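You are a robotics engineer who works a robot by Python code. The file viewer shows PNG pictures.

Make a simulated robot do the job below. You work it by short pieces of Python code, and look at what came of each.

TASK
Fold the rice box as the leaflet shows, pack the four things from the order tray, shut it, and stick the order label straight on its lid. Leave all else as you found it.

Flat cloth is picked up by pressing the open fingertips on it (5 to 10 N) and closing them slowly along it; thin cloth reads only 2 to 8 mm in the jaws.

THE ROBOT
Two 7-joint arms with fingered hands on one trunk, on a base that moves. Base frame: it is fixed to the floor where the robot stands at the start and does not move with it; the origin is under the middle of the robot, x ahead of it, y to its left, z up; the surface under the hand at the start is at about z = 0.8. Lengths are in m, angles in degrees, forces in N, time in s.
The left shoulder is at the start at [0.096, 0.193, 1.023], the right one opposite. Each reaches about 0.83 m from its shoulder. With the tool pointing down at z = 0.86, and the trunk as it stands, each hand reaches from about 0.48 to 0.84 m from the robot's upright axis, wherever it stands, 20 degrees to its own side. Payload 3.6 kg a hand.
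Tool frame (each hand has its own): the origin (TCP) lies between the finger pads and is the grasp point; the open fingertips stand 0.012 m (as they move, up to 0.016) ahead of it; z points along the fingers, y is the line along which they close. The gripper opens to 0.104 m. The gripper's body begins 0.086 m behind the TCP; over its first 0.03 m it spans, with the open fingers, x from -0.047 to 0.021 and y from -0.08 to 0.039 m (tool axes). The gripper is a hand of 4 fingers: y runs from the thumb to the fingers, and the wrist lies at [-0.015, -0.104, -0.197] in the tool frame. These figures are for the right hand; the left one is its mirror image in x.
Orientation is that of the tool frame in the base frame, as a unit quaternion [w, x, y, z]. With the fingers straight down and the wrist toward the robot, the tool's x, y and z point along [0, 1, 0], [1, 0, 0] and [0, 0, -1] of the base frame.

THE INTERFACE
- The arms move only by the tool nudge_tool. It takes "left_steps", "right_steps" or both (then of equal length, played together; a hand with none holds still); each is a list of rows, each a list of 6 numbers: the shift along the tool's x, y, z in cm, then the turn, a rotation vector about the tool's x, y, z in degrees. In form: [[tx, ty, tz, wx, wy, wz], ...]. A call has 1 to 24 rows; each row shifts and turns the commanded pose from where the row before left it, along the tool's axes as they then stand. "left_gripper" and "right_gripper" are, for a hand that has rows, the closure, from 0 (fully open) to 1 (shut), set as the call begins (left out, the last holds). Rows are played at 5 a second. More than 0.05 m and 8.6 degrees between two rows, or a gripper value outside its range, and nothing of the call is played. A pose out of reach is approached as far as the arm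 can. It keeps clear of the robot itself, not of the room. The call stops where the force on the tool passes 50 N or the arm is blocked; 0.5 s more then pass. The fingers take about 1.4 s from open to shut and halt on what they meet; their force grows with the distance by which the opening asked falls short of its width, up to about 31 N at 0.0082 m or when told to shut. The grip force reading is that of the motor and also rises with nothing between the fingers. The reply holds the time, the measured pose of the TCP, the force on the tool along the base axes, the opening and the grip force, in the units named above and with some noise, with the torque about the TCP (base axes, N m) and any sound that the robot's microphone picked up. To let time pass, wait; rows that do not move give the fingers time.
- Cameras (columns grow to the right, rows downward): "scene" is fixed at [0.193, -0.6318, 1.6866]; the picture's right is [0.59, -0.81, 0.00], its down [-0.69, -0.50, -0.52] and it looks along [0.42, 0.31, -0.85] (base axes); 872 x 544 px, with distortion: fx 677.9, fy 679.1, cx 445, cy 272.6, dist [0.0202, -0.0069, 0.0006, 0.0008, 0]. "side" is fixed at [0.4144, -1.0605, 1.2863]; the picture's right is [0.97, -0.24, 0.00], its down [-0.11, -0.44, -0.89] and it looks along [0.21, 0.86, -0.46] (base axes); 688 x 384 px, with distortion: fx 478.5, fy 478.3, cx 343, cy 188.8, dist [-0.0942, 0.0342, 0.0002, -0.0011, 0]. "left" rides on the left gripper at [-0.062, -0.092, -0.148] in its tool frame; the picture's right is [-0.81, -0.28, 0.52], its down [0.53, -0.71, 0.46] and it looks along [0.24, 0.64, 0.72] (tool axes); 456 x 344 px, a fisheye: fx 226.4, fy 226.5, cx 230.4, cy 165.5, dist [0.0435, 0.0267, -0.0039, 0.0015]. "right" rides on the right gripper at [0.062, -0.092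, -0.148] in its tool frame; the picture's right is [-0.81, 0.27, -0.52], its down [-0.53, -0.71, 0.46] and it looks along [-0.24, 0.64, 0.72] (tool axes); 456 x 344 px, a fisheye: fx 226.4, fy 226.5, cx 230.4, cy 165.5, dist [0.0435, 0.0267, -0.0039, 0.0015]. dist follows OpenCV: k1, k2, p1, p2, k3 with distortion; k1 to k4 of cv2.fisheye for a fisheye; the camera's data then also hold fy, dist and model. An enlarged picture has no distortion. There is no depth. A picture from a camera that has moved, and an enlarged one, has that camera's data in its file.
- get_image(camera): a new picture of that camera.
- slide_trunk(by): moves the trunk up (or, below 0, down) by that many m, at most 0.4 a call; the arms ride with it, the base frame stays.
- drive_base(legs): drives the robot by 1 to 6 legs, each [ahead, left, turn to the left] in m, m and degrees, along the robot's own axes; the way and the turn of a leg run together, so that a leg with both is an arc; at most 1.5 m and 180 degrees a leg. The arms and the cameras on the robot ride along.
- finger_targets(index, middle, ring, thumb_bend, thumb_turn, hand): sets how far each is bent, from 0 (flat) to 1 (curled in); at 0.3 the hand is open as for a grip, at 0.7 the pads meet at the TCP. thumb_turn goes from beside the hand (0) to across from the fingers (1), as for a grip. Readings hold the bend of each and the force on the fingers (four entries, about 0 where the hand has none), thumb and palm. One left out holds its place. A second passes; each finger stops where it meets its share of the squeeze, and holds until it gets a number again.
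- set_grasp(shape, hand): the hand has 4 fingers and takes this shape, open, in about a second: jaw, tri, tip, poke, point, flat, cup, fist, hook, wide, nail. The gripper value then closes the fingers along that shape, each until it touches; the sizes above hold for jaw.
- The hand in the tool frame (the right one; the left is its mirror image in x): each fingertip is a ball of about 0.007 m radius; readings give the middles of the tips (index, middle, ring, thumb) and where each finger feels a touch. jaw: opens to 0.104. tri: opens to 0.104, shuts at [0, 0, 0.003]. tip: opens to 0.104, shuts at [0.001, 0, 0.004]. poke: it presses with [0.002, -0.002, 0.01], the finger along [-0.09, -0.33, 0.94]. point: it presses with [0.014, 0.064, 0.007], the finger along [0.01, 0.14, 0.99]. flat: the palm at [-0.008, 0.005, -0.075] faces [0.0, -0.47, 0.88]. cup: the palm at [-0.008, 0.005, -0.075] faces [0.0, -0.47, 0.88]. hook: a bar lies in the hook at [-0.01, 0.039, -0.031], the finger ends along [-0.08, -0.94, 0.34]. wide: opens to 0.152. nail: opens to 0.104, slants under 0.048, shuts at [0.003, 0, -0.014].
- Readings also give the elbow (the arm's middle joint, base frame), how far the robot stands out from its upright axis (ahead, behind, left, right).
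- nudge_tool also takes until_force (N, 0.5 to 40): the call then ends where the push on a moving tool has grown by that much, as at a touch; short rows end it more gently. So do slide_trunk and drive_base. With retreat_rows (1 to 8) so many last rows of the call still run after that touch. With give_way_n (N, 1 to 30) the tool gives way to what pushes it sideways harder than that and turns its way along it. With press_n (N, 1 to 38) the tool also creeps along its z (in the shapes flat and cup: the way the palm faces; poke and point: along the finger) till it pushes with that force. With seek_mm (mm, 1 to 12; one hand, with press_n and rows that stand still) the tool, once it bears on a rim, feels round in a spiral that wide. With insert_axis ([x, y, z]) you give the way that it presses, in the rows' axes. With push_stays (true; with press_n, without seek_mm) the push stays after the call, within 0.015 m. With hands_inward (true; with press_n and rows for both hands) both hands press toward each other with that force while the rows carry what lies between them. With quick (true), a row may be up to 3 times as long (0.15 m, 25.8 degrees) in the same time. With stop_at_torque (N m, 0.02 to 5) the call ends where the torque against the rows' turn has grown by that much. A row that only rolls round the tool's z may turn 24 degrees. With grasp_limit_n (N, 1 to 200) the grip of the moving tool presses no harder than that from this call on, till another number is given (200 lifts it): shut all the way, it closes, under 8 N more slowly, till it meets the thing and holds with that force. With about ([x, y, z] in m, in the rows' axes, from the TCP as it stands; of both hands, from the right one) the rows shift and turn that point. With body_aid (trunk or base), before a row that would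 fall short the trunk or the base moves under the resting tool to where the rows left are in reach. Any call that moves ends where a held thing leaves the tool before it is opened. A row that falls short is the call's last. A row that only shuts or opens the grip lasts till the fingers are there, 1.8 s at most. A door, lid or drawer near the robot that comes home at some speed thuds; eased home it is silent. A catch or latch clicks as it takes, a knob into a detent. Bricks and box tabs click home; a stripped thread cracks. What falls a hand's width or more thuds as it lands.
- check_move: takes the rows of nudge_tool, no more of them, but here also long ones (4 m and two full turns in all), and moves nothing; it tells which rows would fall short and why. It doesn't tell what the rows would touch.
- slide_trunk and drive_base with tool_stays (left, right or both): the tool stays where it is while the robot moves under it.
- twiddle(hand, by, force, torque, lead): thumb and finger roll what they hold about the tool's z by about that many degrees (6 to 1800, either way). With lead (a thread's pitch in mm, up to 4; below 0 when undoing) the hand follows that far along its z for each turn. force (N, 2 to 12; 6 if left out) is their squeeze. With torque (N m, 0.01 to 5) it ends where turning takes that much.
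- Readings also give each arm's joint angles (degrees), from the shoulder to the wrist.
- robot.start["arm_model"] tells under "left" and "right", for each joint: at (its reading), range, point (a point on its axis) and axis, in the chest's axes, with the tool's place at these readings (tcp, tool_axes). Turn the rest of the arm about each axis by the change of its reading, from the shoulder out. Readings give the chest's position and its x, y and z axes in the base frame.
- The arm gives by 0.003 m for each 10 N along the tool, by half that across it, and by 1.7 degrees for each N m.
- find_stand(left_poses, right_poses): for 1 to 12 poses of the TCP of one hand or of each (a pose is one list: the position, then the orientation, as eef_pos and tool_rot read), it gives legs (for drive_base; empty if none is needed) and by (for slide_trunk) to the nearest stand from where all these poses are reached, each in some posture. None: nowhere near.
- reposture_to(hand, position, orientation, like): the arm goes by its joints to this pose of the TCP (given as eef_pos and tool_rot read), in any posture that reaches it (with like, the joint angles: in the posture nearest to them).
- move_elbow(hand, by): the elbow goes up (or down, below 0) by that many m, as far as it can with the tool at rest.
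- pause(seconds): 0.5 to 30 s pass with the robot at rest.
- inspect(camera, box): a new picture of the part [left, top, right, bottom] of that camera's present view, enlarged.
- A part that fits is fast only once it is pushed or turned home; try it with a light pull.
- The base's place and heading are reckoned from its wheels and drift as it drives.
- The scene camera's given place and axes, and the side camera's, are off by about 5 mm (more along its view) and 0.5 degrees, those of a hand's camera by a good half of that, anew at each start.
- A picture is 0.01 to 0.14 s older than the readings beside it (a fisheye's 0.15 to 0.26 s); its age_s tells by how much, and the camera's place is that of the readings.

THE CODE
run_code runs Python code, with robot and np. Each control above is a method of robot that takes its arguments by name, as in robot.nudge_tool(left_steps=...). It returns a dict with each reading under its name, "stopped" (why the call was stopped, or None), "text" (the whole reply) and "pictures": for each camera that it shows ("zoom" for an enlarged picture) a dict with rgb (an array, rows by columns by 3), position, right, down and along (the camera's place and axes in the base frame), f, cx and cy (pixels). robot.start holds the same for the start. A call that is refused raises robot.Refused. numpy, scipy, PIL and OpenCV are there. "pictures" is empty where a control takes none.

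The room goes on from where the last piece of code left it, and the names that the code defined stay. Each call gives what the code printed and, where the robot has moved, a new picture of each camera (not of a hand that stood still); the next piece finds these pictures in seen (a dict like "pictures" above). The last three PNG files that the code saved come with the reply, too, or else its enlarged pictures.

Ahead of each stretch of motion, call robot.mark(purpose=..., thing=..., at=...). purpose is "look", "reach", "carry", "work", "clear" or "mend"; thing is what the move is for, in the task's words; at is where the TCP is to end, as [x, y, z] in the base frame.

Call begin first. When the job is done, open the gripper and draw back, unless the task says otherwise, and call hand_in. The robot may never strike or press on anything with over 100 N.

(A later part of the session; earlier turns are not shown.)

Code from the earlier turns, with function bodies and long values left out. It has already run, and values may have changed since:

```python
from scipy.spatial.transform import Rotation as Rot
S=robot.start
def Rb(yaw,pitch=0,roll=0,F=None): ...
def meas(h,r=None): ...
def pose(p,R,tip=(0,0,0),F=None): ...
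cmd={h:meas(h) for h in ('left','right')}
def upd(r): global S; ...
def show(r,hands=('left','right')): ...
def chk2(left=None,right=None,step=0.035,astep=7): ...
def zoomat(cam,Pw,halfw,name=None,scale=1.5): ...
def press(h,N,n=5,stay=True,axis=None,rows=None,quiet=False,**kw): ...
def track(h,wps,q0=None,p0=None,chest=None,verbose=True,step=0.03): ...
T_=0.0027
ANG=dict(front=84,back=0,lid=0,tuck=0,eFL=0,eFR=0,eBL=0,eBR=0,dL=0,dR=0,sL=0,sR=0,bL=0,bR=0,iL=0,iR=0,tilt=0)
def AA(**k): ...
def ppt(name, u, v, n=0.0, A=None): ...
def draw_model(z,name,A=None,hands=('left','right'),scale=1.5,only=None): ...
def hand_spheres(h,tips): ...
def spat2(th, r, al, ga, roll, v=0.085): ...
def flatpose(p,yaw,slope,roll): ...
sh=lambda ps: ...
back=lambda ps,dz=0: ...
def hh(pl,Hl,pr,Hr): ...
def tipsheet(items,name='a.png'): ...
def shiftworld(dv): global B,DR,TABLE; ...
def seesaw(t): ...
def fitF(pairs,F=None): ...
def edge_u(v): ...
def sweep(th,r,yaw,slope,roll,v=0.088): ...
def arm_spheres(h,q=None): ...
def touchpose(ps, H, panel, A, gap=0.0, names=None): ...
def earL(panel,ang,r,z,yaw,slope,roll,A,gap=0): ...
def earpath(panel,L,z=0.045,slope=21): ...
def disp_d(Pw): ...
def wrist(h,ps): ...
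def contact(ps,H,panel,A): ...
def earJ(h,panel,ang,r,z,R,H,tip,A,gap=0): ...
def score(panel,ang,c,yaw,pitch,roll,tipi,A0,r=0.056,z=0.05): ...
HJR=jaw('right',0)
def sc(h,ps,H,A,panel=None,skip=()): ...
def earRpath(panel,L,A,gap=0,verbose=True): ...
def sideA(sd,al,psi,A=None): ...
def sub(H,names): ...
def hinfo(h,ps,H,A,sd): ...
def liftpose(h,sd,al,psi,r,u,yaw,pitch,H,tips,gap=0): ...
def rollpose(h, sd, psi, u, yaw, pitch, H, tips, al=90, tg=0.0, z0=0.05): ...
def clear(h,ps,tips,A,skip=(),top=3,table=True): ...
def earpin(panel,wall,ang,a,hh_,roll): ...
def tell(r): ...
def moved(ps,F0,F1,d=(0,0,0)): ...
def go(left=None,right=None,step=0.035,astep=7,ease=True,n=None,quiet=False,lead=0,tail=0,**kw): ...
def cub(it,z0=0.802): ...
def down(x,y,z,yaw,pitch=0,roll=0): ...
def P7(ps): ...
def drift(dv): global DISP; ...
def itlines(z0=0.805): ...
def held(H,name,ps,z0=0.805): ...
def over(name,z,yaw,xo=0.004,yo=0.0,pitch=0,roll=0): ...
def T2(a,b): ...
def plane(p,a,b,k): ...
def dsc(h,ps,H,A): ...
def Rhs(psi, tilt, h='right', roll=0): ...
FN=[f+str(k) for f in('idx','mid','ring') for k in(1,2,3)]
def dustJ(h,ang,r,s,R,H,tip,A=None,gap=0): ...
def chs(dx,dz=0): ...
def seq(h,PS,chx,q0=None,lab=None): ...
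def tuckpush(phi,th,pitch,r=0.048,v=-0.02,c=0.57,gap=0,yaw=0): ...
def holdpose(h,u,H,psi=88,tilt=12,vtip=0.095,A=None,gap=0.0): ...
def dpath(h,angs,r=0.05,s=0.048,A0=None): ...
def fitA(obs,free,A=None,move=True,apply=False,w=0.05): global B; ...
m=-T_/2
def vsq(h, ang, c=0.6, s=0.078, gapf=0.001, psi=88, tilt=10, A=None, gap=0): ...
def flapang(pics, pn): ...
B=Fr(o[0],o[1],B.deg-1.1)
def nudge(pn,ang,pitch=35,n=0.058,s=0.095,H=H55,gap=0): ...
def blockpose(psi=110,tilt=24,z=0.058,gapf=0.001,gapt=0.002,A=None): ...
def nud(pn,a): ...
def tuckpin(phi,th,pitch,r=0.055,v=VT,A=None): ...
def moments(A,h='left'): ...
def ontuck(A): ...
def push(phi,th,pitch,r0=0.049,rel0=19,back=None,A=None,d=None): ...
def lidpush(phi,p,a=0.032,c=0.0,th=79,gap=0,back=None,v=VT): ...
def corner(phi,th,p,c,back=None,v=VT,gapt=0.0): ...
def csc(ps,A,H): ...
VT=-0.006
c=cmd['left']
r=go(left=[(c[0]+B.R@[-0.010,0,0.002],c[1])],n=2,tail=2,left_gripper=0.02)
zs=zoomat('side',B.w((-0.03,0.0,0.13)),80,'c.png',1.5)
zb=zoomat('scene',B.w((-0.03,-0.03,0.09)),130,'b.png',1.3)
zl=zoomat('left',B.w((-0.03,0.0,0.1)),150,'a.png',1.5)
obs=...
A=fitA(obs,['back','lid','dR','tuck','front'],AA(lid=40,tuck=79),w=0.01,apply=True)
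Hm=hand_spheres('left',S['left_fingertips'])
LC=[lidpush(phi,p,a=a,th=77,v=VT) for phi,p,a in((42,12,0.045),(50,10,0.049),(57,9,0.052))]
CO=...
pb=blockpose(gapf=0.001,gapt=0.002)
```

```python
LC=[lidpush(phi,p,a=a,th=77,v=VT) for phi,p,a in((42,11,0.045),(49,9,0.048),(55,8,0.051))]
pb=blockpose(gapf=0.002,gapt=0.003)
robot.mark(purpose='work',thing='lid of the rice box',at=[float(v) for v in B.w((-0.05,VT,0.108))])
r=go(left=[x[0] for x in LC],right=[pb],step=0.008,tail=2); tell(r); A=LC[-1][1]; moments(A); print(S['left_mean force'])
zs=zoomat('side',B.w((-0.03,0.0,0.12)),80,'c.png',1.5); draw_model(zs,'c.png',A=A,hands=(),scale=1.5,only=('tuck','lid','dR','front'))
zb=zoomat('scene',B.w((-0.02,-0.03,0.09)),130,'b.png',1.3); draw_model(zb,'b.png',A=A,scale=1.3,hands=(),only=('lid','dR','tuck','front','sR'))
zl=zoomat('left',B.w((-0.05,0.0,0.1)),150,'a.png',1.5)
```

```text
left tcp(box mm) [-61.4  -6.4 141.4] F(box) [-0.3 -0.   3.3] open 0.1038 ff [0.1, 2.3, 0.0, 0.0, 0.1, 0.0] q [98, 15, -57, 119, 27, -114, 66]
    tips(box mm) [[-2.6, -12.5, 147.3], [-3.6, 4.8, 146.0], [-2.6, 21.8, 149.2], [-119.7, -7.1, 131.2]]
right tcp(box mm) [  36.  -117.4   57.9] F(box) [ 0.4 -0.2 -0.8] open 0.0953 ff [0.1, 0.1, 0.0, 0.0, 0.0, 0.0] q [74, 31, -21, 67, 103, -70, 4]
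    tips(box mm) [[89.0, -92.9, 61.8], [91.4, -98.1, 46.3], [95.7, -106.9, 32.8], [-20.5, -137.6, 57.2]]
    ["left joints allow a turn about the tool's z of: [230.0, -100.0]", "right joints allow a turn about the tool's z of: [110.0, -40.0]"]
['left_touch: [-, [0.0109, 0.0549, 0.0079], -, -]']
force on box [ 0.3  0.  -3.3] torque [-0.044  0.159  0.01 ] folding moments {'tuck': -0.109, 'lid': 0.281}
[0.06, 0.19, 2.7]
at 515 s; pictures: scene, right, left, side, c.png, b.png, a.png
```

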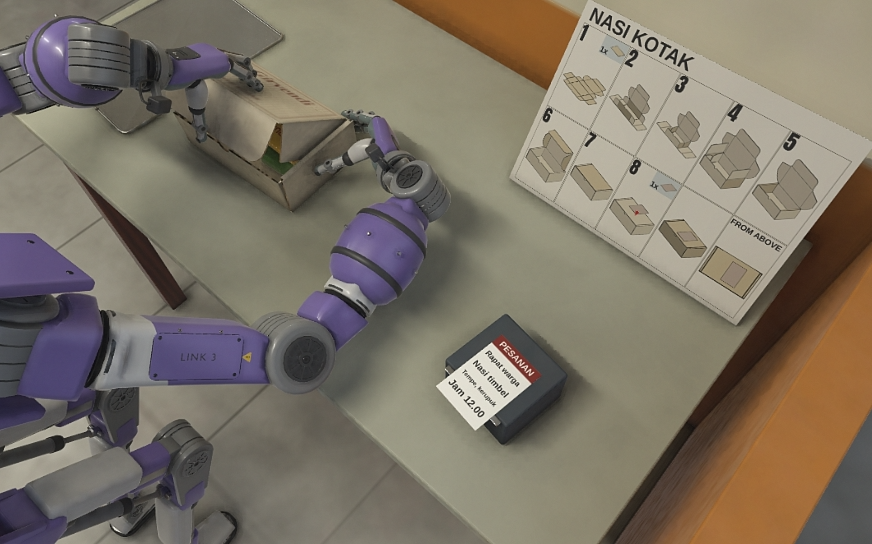

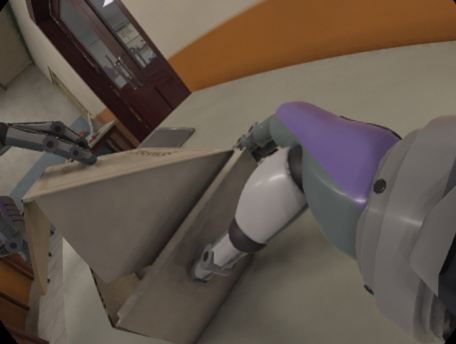

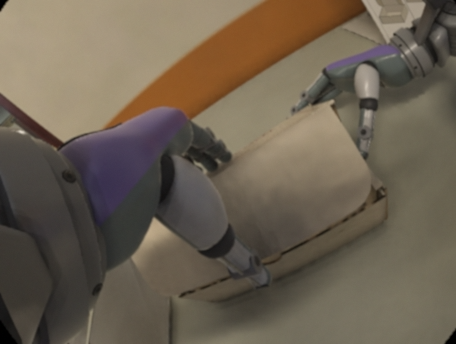

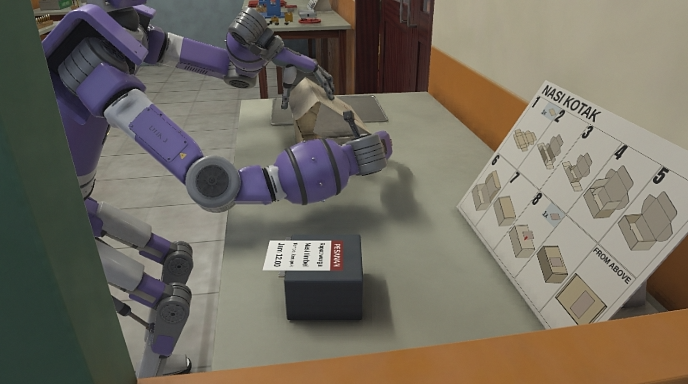

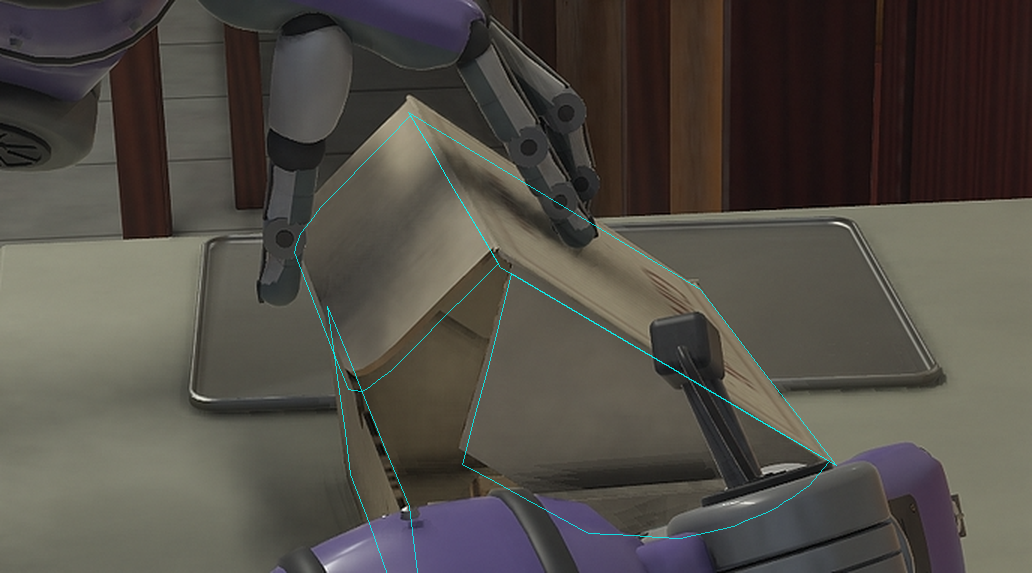

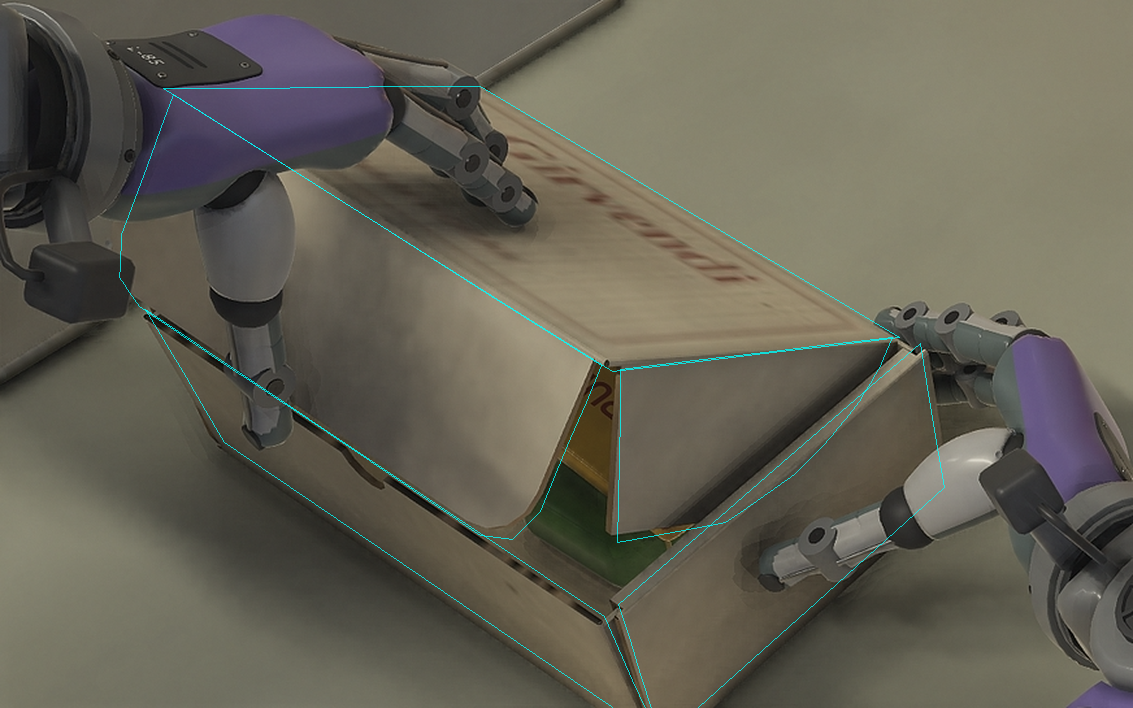

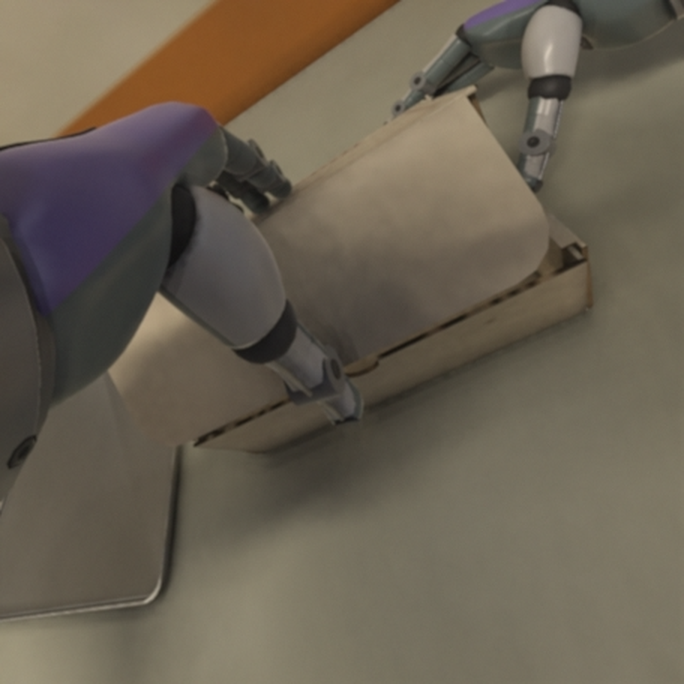

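```python
CO=[corner(55,77,9,0.24,v=VT,gapt=0.001),corner(55.5,92,14,0.35,v=VT),corner(56,105,18,0.44,v=VT)]
for x in CO: print(x[1]['lid'],x[1]['tuck'],csc(*x))
r=go(left=[CO[0][0]],n=2,tail=1,left_gripper=0.24,grasp_limit_n=14,quiet=True); tell(r); print(S['left_finger forces'],S['left_fingertips'])
if S['left_finger forces'][4]<7:
    r=go(left=[CO[1][0]],n=3,left_gripper=0.35,quiet=True); tell(r); print(S['left_finger forces'],S['left_fingertips'])
    r=go(left=[CO[2][0]],n=3,tail=2,left_gripper=0.44); tell(r); print(S['left_mean force'],S['left_fingertips'],S['right_finger forces'])
A=CO[2][1]
zs=zoomat('side',B.w((-0.04,-0.05,0.11)),60,'c.png',1.5)
zb=zoomat('scene',B.w((-0.03,-0.03,0.09)),120,'b.png',1.3)
zr=zoomat('right',B.w((-0.06,-0.1,0.1)),110,'a.png',1.5)
```

```text
55 77 {'tcp': [-52.0, 144.0], 'a': 46, 'r': 57, 'tn': 9, 'other': ('idx2', 18), 'front': (46, 'front', 'th3'), 'tip': [-104.0, 117.0]}
55.5 92 {'tcp': [-44.0, 139.0], 'a': 48, 'r': 50, 'tn': 8, 'other': ('idx2', 18), 'front': (38, 'front', 'th3'), 'tip': [-90.0, 103.0]}
56 105 {'tcp': [-39.0, 137.0], 'a': 48, 'r': 45, 'tn': 8, 'other': ('th2', 17), 'front': (36, 'front', 'th3'), 'tip': [-75.0, 94.0]}
['left_touch: [[-0.0072, 0.0426, 0.0079], -, -, [-0.0001, -0.0427, 0.0088]]']
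[1.7, 0.1, 0.2, 0.0, 1.1, 0.0] [[-0.0058, 0.047, 0.0043], [0.0112, 0.0493, 0.0043], [0.0278, 0.0439, -0.0004], [-0.0002, -0.0473, 0.0044]]
['left_touch: [[-0.0054, 0.0373, 0.0064], -, -, [0.0001, -0.04, 0.0079]]']
[2.3, 0.0, 0.2, 0.0, 2.0, 0.0] [[-0.0058, 0.0411, 0.0036], [0.0109, 0.0434, 0.0025], [0.0269, 0.0399, 0.0004], [0.0, -0.044, 0.0035]]
left tcp(box mm) [-40.4  -7.  137.5] F(box) [-1.   0.4  1.9] open 0.0612 ff [3.6, 0.7, 0.1, 0.0, 2.9, 0.0] q [100, 19, -65, 121, 19, -107, 71]
    tips(box mm) [[-4.6, -13.6, 144.5], [-2.9, 3.6, 145.7], [-6.2, 19.9, 148.8], [-76.9, -7.1, 123.0]]
    ["left joints allow a turn about the tool's z of: [240.0, -90.0]"]
['left_touch: [[-0.0058, 0.0319, 0.0066], [0.0106, 0.0327, 0.0067], -, [-0.0011, -0.034, 0.0071]]']
[-1.54, -0.27, 2.37] [[-0.0067, 0.0362, 0.0045], [0.0105, 0.0382, 0.0039], [0.0268, 0.0361, -0.0001], [0.0, -0.0392, 0.0024]] [0.0, 0.0, 0.0, 0.0, 0.0, 0.0]
at 523 s; pictures: scene, left, side, c.png, b.png, a.png
```

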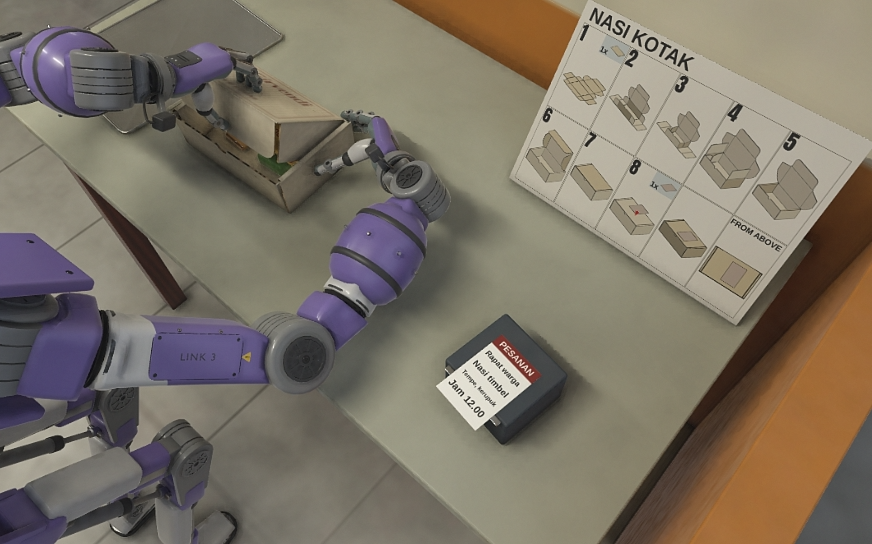

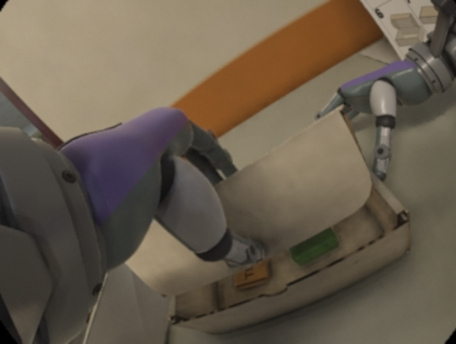

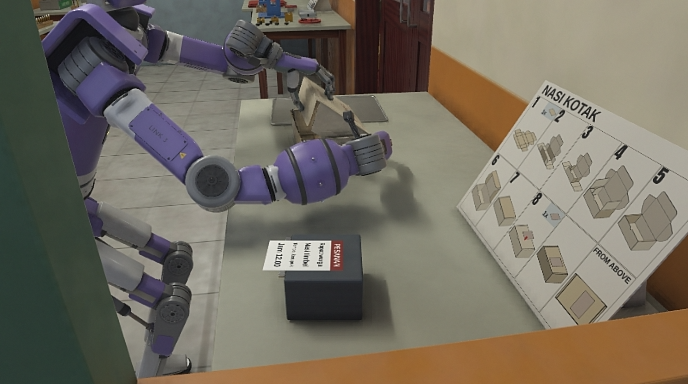

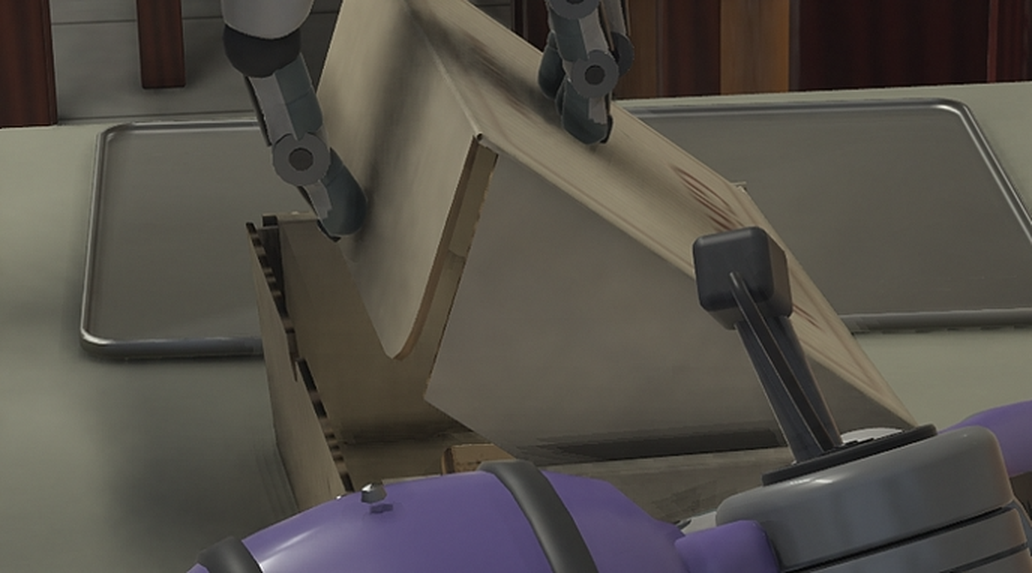

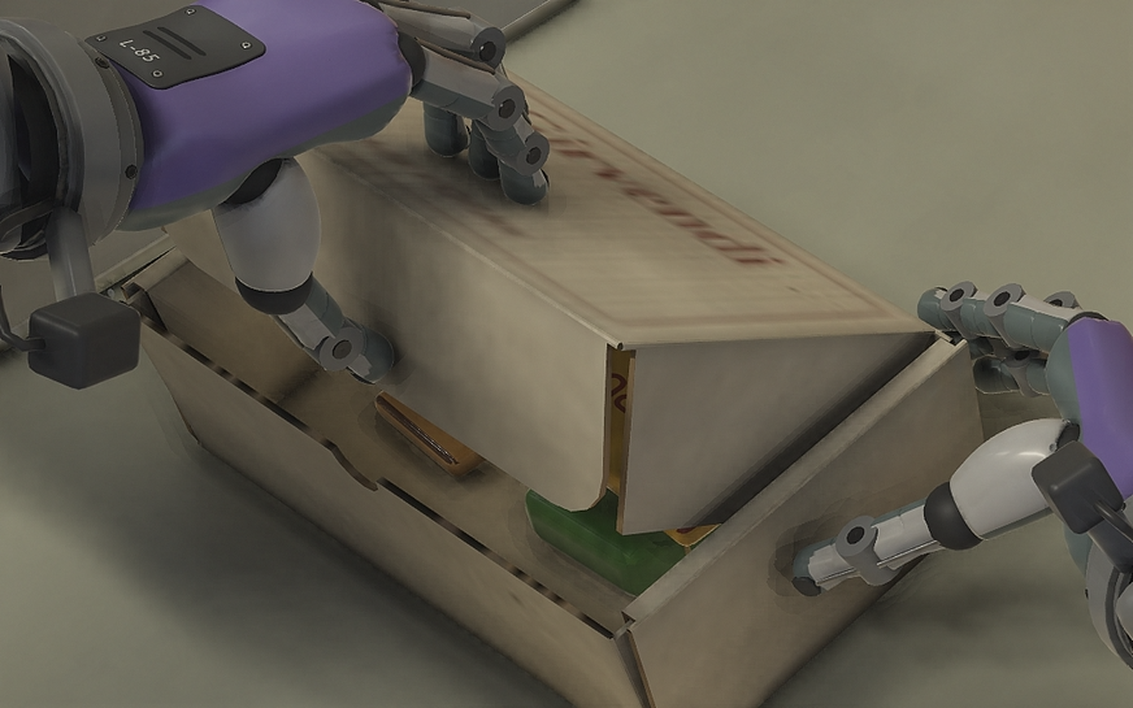

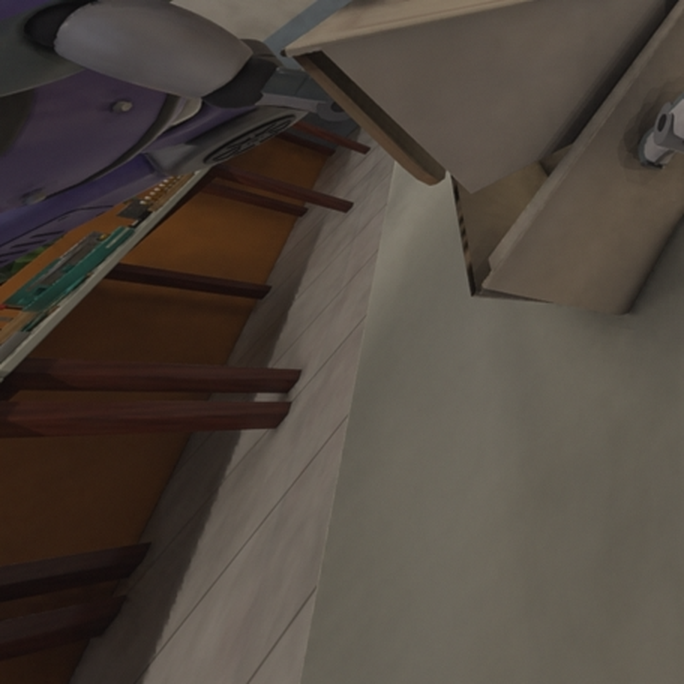

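```python
obs=[(zb,(619,346),1.3,'lid',0.308,-0.112,m),(zb,(620,532),1.3,'dR',0.279,-0.181,m),(zb,(950,343),1.3,'back',0.156,-0.121,m),(zb,(616,636),1.3,'front',-0.157,-0.121,m),(zb,(198,444),1.3,'base',-0.0805,0.1235,-T_),(zb,(552,504),1.3,'tuck',0.381,-0.088,-T_),
(zs,(480,137),1.5,'lid',0.308,-0.112,m),(zs,(425,399),1.5,'dR',0.279,-0.181,-T_),(zs,(250,226),1.5,'front',-0.157,0.121,m),(zs,(386,352),1.5,'tuck',0.381,-0.088,-T_),(zs,(744,184),1.5,'back',0.156,0.121,m),
(zr,(286,52),1.5,'lid',0.308,-0.112,m),(zr,(470,193),1.5,'dR',0.279,-0.181,-T_),(zr,(472,295),1.5,'front',-0.157,-0.121,m),(zr,(629,313),1.5,'base',-0.0805,-0.1235,-T_)]
A=fitA(obs,['back','lid','dR','tuck','front'],AA(lid=55,tuck=104),w=0.05,apply=True); ANG.update(A); print(B.o,B.deg)
Hm=hand_spheres('left',S['left_fingertips']); print(csc(meas('left'),ANG,Hm),clear('left',meas('left'),Hm,ANG)); print(clear('right',meas('right'),HJR,ANG,top=3))
hl=ppt('lid',0.156,0,0); print('tip radius',np.linalg.norm(ppt('tuck',0.381,0,-T_)-hl),'wall',np.linalg.norm(ppt('front',-0.157,0,0)-hl))
draw_model(zs,'c.png',hands=(),scale=1.5,only=('tuck','lid','dR','front'))
```

```text
{'back': 92.2, 'lid': 50.4, 'dR': 94.1, 'tuck': 108.7, 'front': 86.1, 'du': -5.8, 'dv': -0.8, 'yaw': -0.5} res mm [2.  2.  1.8 1.6 0.8 2.7 1.5 2.5 2.5 2.8 2.  3.9 0.7 2.5 1.6]
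[0.66619059 0.07411276 0.8       ] -1.8892557944204598
{'tcp': [-34.0, 137.0], 'a': 54, 'r': 55, 'tn': 7, 'other': ('idx2', 13), 'front': (36, 'front', 'th3'), 'tip': [-71.0, 104.0]} [(-4, 'lid', 'idx3'), (-1, 'tuck', 'th3'), (36, 'front', 'th3')]
[(3, 'sR', 'th3'), (6, 'eFR', 'th3'), (11, 'back', 'idx3')]
tip radius 0.14866982447321514 wall 0.16035172488578184
at 523 s; pictures: c.png
```

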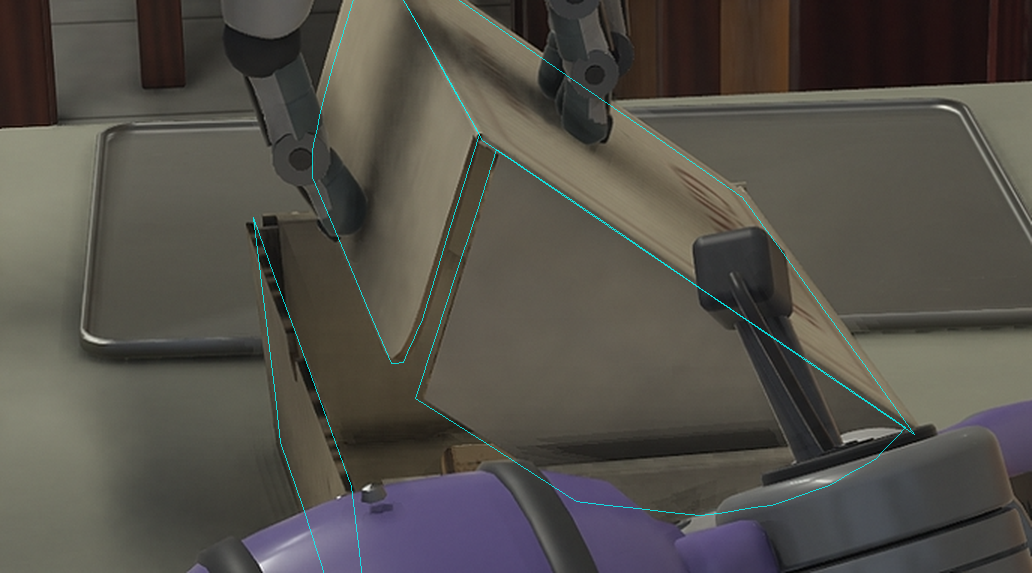

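```python
def swing(ps,deg,A=None):
    hw=B.w(ppt('lid',0.156,0,0,A)); Rw=Rot.from_rotvec(-B.R[:,1]*np.radians(deg)).as_matrix(); return (hw+Rw@(ps[0]-hw),Rw@ps[1])
c=cmd['left']; W=[swing(c,d) for d in(4.5,9,13.5)]
W=[(p_[0]+B.R@[0,0.001*(i+1),0],p_[1]) for i,p_ in enumerate(W)]
A=AA(lid=ANG['lid']+13.5); print(csc(swing(meas('left'),13.5),A,Hm))
r=go(left=W,n=5,until_force=4,tail=1); tell(r)
zs=zoomat('side',B.w((-0.04,-0.05,0.11)),60,'c.png',1.5)
zb=zoomat('scene',B.w((-0.03,-0.03,0.09)),120,'b.png',1.3)
zl=zoomat('left',B.w((-0.08,0.0,0.08)),130,'a.png',1.5)
```

```text
{'tcp': [-45.0, 110.0], 'a': 54, 'r': 55, 'tn': 7, 'other': ('idx2', 13), 'front': (2, 'front', 'th3'), 'tip': [-72.0, 69.0]}
left tcp(box mm) [-46.1  -2.9 111.3] F(box) [-1.  -2.2  1.3] open 0.0584 ff [2.4, 0.3, 0.3, 0.0, 2.7, 0.1] q [96, 23, -77, 128, -1, -103, 77]
    tips(box mm) [[-14.7, -9.9, 126.2], [-12.5, 8.6, 127.8], [-17.6, 24.2, 128.1], [-78.0, -4.5, 88.9]]
    ["left joints allow a turn about the tool's z of: [280.0, -60.0]"]
['left_touch: [[-0.0066, 0.0304, 0.0067], [0.0106, 0.0299, 0.0082], -, [-0.0011, -0.0325, 0.0064]]']
at 528 s; pictures: scene, left, side, c.png, b.png, a.png
```

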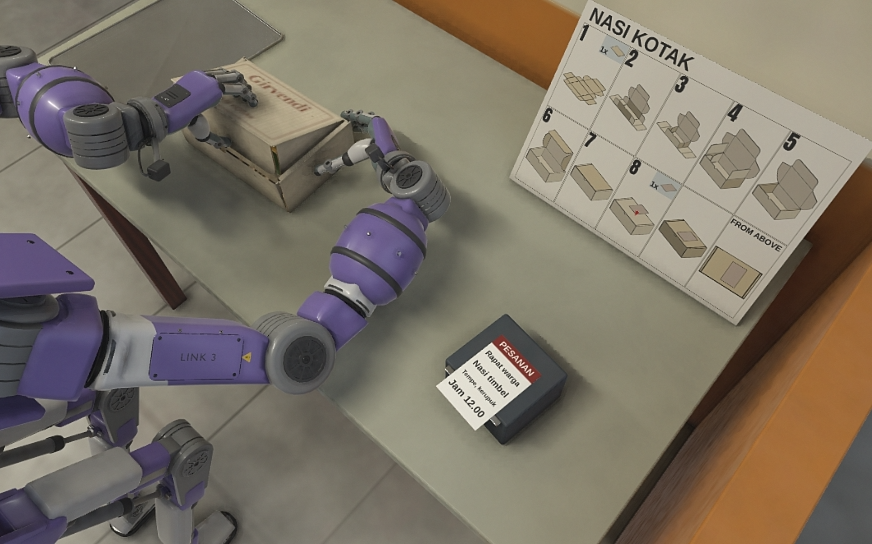

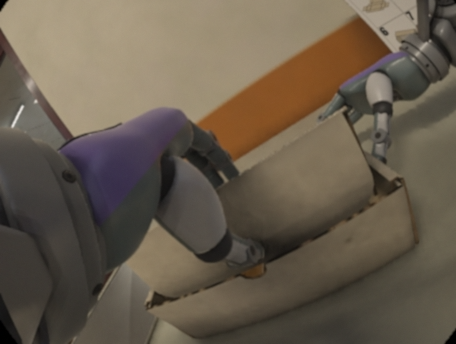

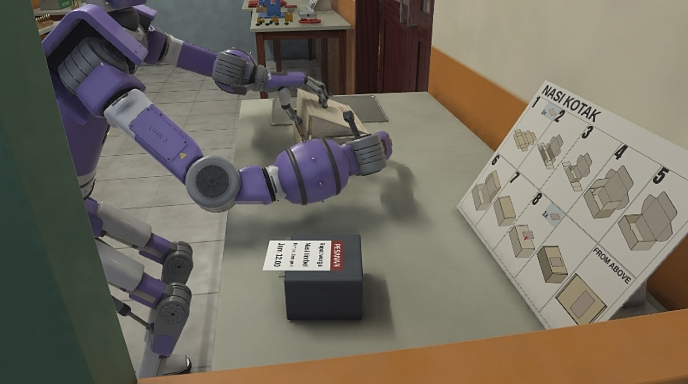

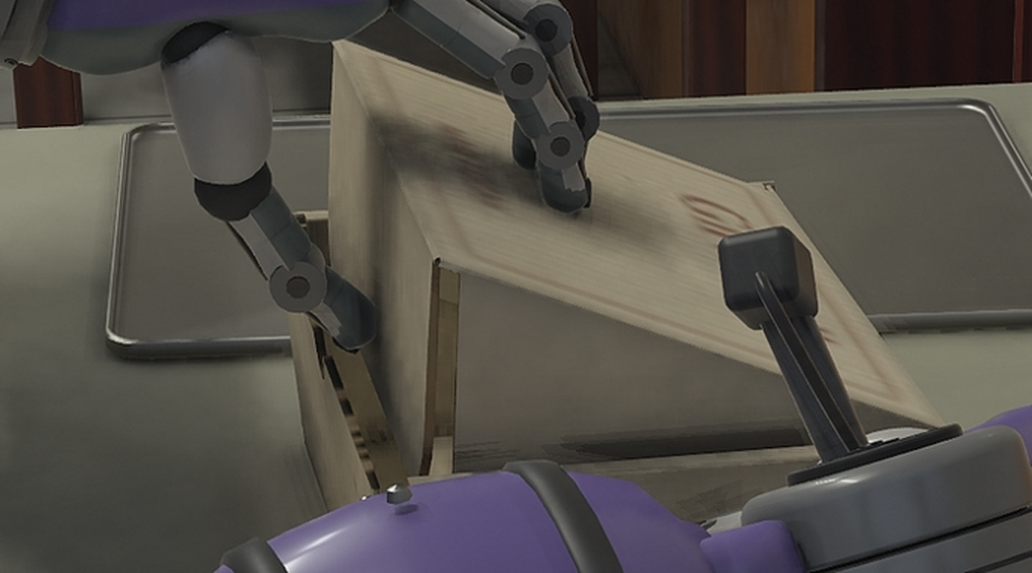

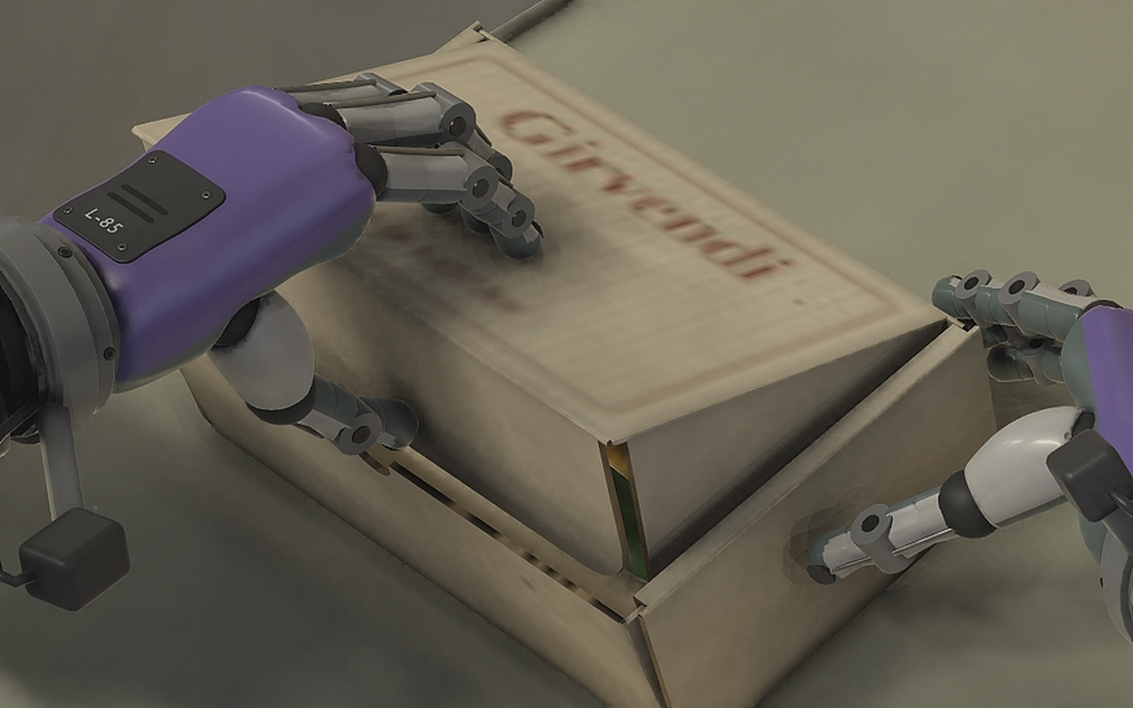

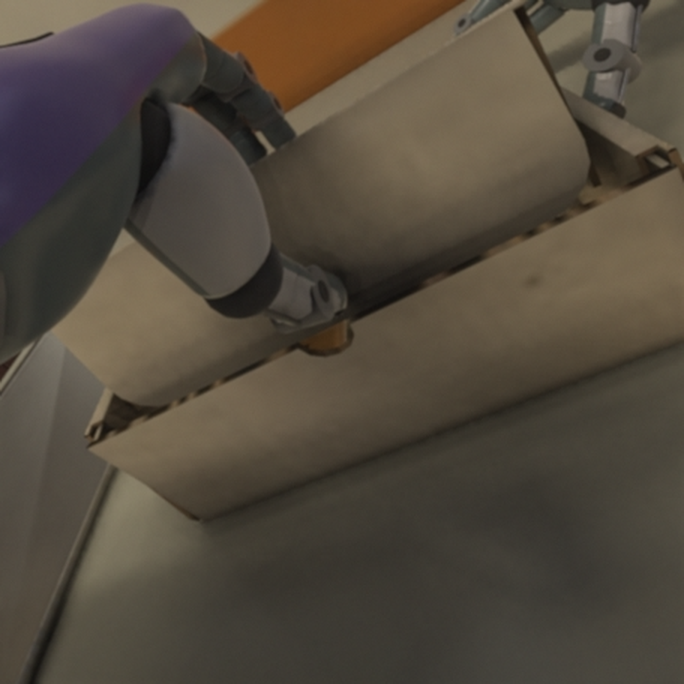

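```python
obs=[(zb,(608,443),1.3,'lid',0.308,-0.112,m),(zb,(134,130),1.3,'lid',0.308,0.112,m),(zb,(966,328),1.3,'back',0.156,-0.121,m),(zb,(627,619),1.3,'front',-0.157,-0.121,m),(zb,(214,431),1.3,'base',-0.0805,0.1235,-T_),(zb,(572,560),1.3,'tuck',0.381,-0.088,-T_),
(zs,(437,262),1.5,'lid',0.308,-0.112,m),(zs,(336,41),1.5,'lid',0.308,0.112,m),(zs,(770,184),1.5,'back',0.156,0.121,m),
(zl,(89,448),1.5,'front',-0.157,0.121,-T_),(zl,(678,167),1.5,'front',-0.157,-0.121,-T_),(zl,(165,404),1.5,'tuck',0.381,0.088,-T_),(zl,(556,209),1.5,'tuck',0.381,-0.088,-T_),(zl,(518,9),1.5,'lid',0.308,-0.112,m),(zl,(201,520),1.5,'base',-0.0805,0.1235,-T_)]
A=fitA(obs,['back','lid','tuck','front'],AA(lid=64,tuck=107),w=0.05,apply=True); ANG.update(A); print(B.o,B.deg)
Hm=hand_spheres('left',S['left_fingertips']); print(csc(meas('left'),ANG,Hm),ppt('front',-0.157,0,0)); print(clear('right',meas('right'),HJR,ANG,top=3))
draw_model(zl,'a.png',hands=(),scale=1.5,only=('tuck','lid','front'))
```

```text
{'back': 94.4, 'lid': 62.4, 'tuck': 110.3, 'front': 86.1, 'du': 2.6, 'dv': 2.5, 'yaw': -0.2} res mm [1.3 2.2 1.9 1.5 2.3 6.7 1.8 1.7 2.  2.5 0.8 2.9 5.  3.2 1.8]
[0.66890768 0.07653649 0.8       ] -2.1099164458799815
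{'tcp': [-49.0, 111.0], 'a': 52, 'r': 51, 'tn': 9, 'other': ('idx2', 15), 'front': (1, 'front', 'th3'), 'tip': [-73.0, 67.0]} [-0.08430519  0.          0.08051937]
[(6, 'sR', 'th3'), (9, 'eFR', 'th3'), (11, 'back', 'idx3')]
at 528 s; pictures: a.png
```

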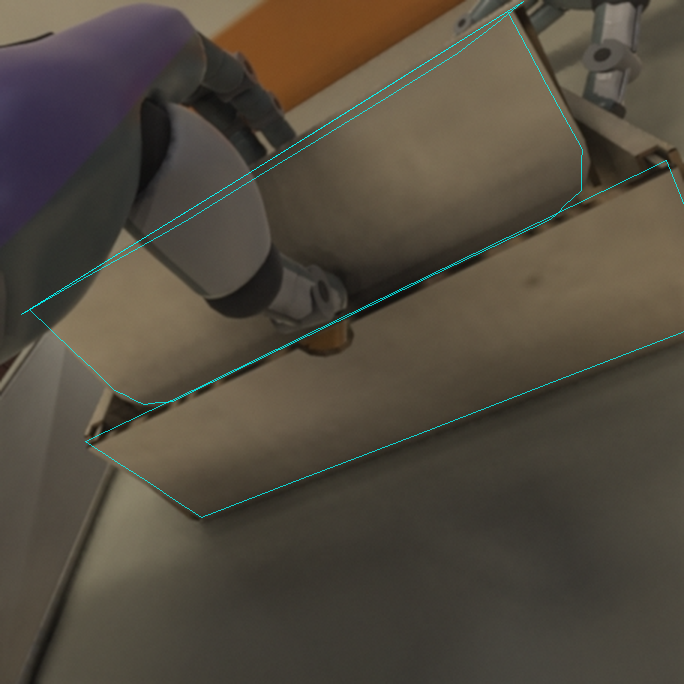

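```python
ANG.update(back=92.5,lid=64.3,tuck=108)
c=cmd['left']; tf=c[0]+c[1]@np.array([0,0.036,0.004])
def about_pt(ps,pt,deg,d=(0,0,0)):
    Rw=Rot.from_rotvec(-B.R[:,1]*np.radians(deg)).as_matrix(); return (pt+Rw@(ps[0]-pt)+B.R@np.array(d,float),Rw@ps[1])
r=go(left=[about_pt(c,tf,-7,(-0.001,0.001,-0.003))],n=2,quiet=True)
r=upd(robot.finger_targets(thumb_bend=0.3,hand='left')); show(r,['left']); tell(r); print(S['left_fingertips'])
zs=zoomat('side',B.w((-0.04,-0.05,0.11)),60,'c.png',1.5)
zb=zoomat('scene',B.w((-0.03,-0.03,0.09)),120,'b.png',1.3)
zl=zoomat('left',B.w((-0.08,0.0,0.08)),130,'a.png',1.5)
```

```text
left tcp(box mm) [-50.1  -5.2 110.3] F(box) [ 0.7 -0.4  1.8] open 0.0816 ff [0.2, 0.1, 0.0, 0.0, 0.0, 0.0] q [96, 22, -72, 127, 8, -105, 75]
    tips(box mm) [[-16.1, -11.4, 120.2], [-15.6, 5.8, 121.5], [-20.4, 22.7, 123.9], [-105.8, -2.1, 85.1]]
[]
[[-0.0066, 0.0349, 0.005], [0.0106, 0.0361, 0.0041], [0.0276, 0.0329, 0.0], [0.0037, -0.0611, -0.0002]]
at 534 s; pictures: scene, left, side, c.png, b.png, a.png
```

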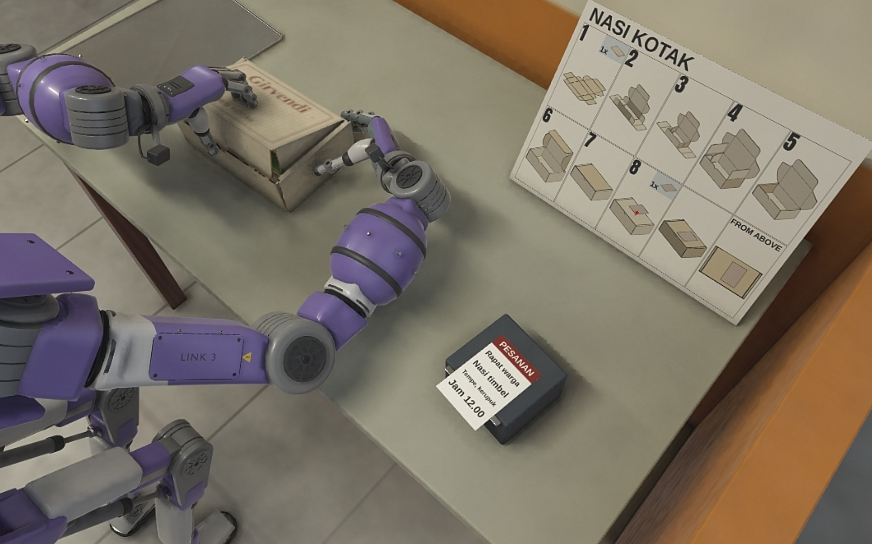

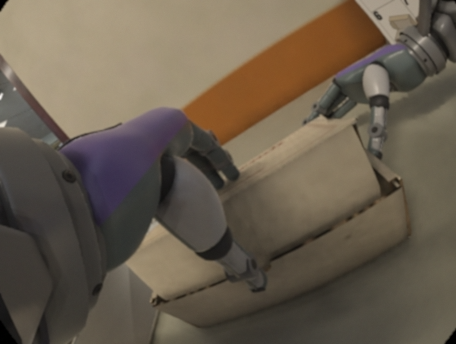

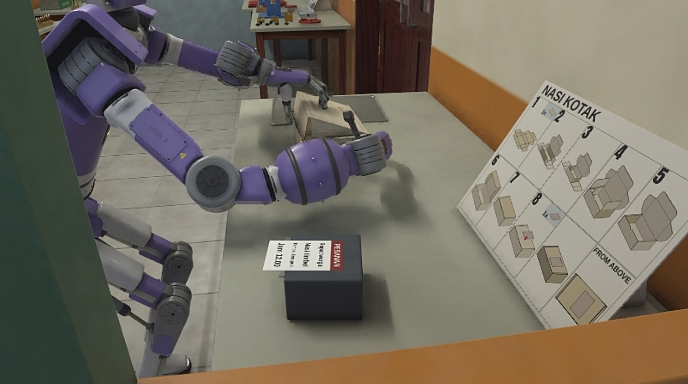

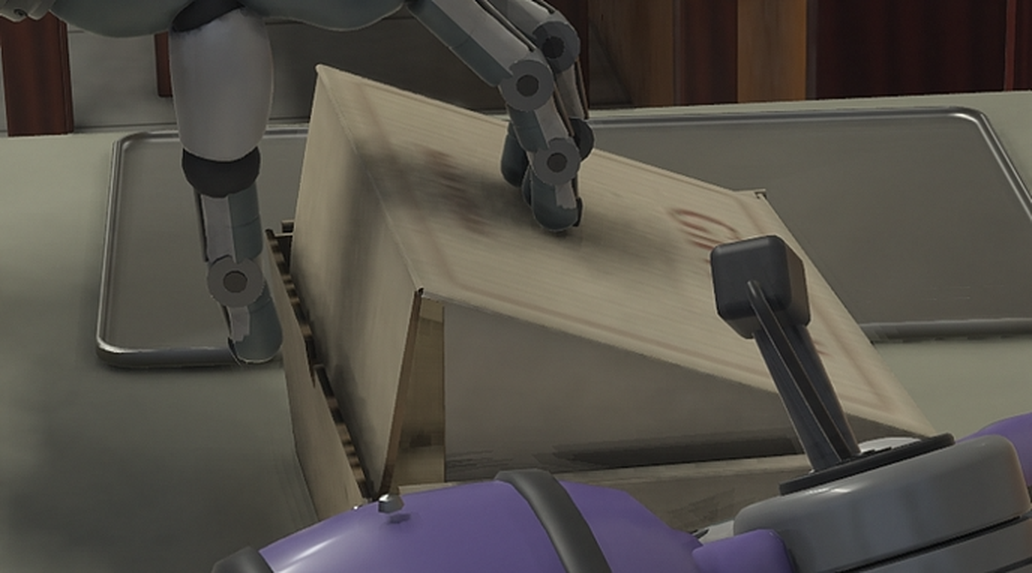

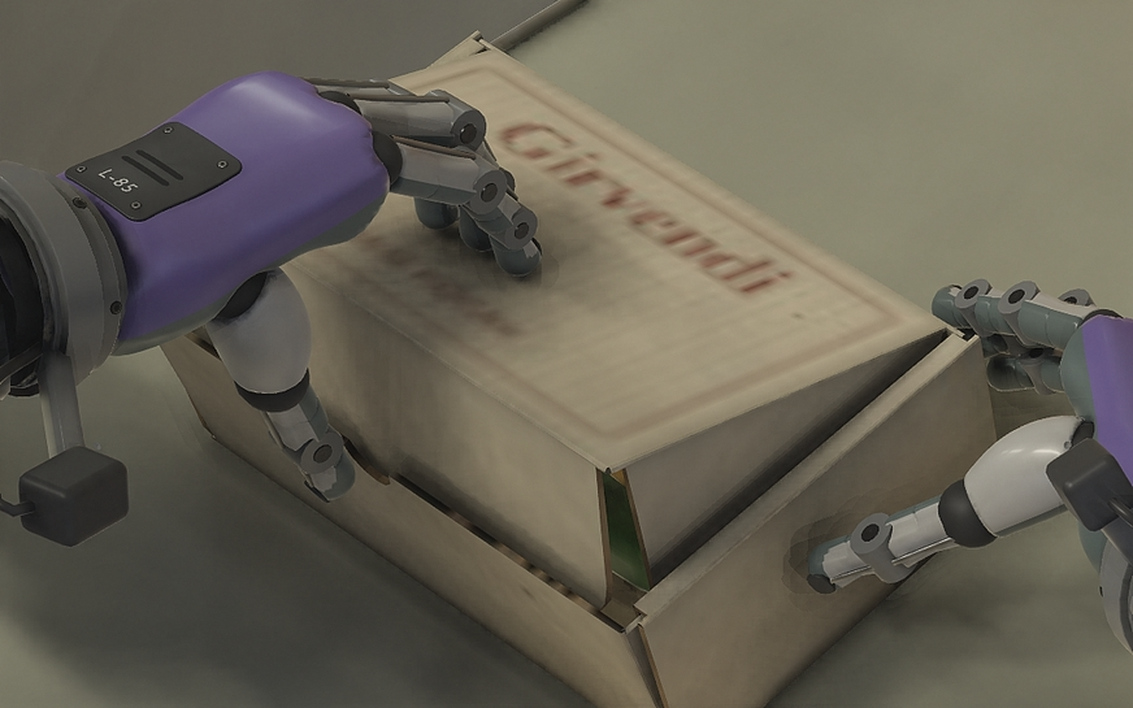

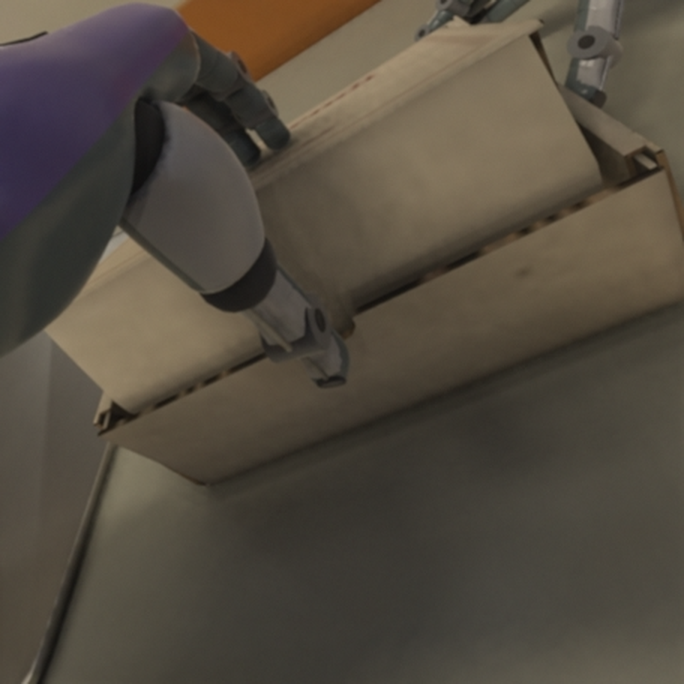

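```python
cmd['left']=meas('left'); Hm=hand_spheres('left',S['left_fingertips']); tp=np.array([0,0.0355,0.0045])
def lidtop(phi,p,a): 
    A=AA(lid=phi-2.5); return touchpose(pose(ppt('lid',0.308-a,VT,-0.011,A),Rb(0,p),tp),Hm,'lid',A,0,names=FN),A
LD=[lidtop(*x) for x in((74,24,0.05),(81,24,0.048),(88,24,0.047))]
for p_,A in LD: print((B.b(p_[0])*1000).round(),clear('left',p_,Hm,A,skip=('lid','tuck'),top=2))
robot.mark(purpose='work',thing='lid of the rice box',at=[float(v) for v in LD[-1][0][0]])
r=go(left=[p_ for p_,A in LD],step=0.008,until_force=14); tell(r)
r=press('left',10,n=6,stay=False,axis=(0,0,-1)); tell(r)
zs=zoomat('side',B.w((-0.0,-0.05,0.08)),60,'c.png',1.5)
zb=zoomat('scene',B.w((-0.01,-0.02,0.07)),120,'b.png',1.3)
zl=zoomat('left',B.w((-0.08,0.0,0.07)),130,'a.png',1.5)
```

```text
[-54.  -6. 108.] [(15, 'front', 'th3'), (75, 'TABLE', 'th3')]
[-60.  -6.  96.] [(22, 'front', 'th3'), (64, 'TABLE', 'th3')]
[-63.  -6.  84.] [(26, 'front', 'th3'), (51, 'TABLE', 'th3')]
left tcp(box mm) [-63.1  -5.7  86. ] F(box) [0.4 0.  1.1] open 0.0811 ff [0.5, 1.3, 0.1, 0.0, 0.1, 0.0] q [93, 23, -75, 128, 5, -104, 77]
    tips(box mm) [[-29.1, -11.3, 96.9], [-27.2, 5.2, 98.2], [-33.1, 22.0, 99.3], [-117.3, -2.8, 60.6]]
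    ["left joints allow a turn about the tool's z of: [270.0, -10.0]"]
['left_touch: [[-0.0059, 0.0326, 0.0093], [0.013, 0.0383, 0.0115], -, -]']
left tcp(box mm) [-63.3  -6.4  72.9] F(box) [-0.4 -0.2  4.5] open 0.0806 ff [0.3, 4.3, 0.0, 0.0, 0.0, 0.1] q [92, 23, -76, 128, 3, -102, 78]
    tips(box mm) [[-30.2, -12.7, 83.2], [-27.4, 4.5, 85.2], [-33.4, 21.3, 86.4], [-117.4, -3.4, 47.3]]
    ["left joints allow a turn about the tool's z of: [270.0, -60.0]"]
['left_touch: [[-0.0065, 0.0331, 0.0102], [0.0114, 0.0374, 0.0115], -, -]']
at 539 s; pictures: scene, left, side, c.png, b.png, a.png
```

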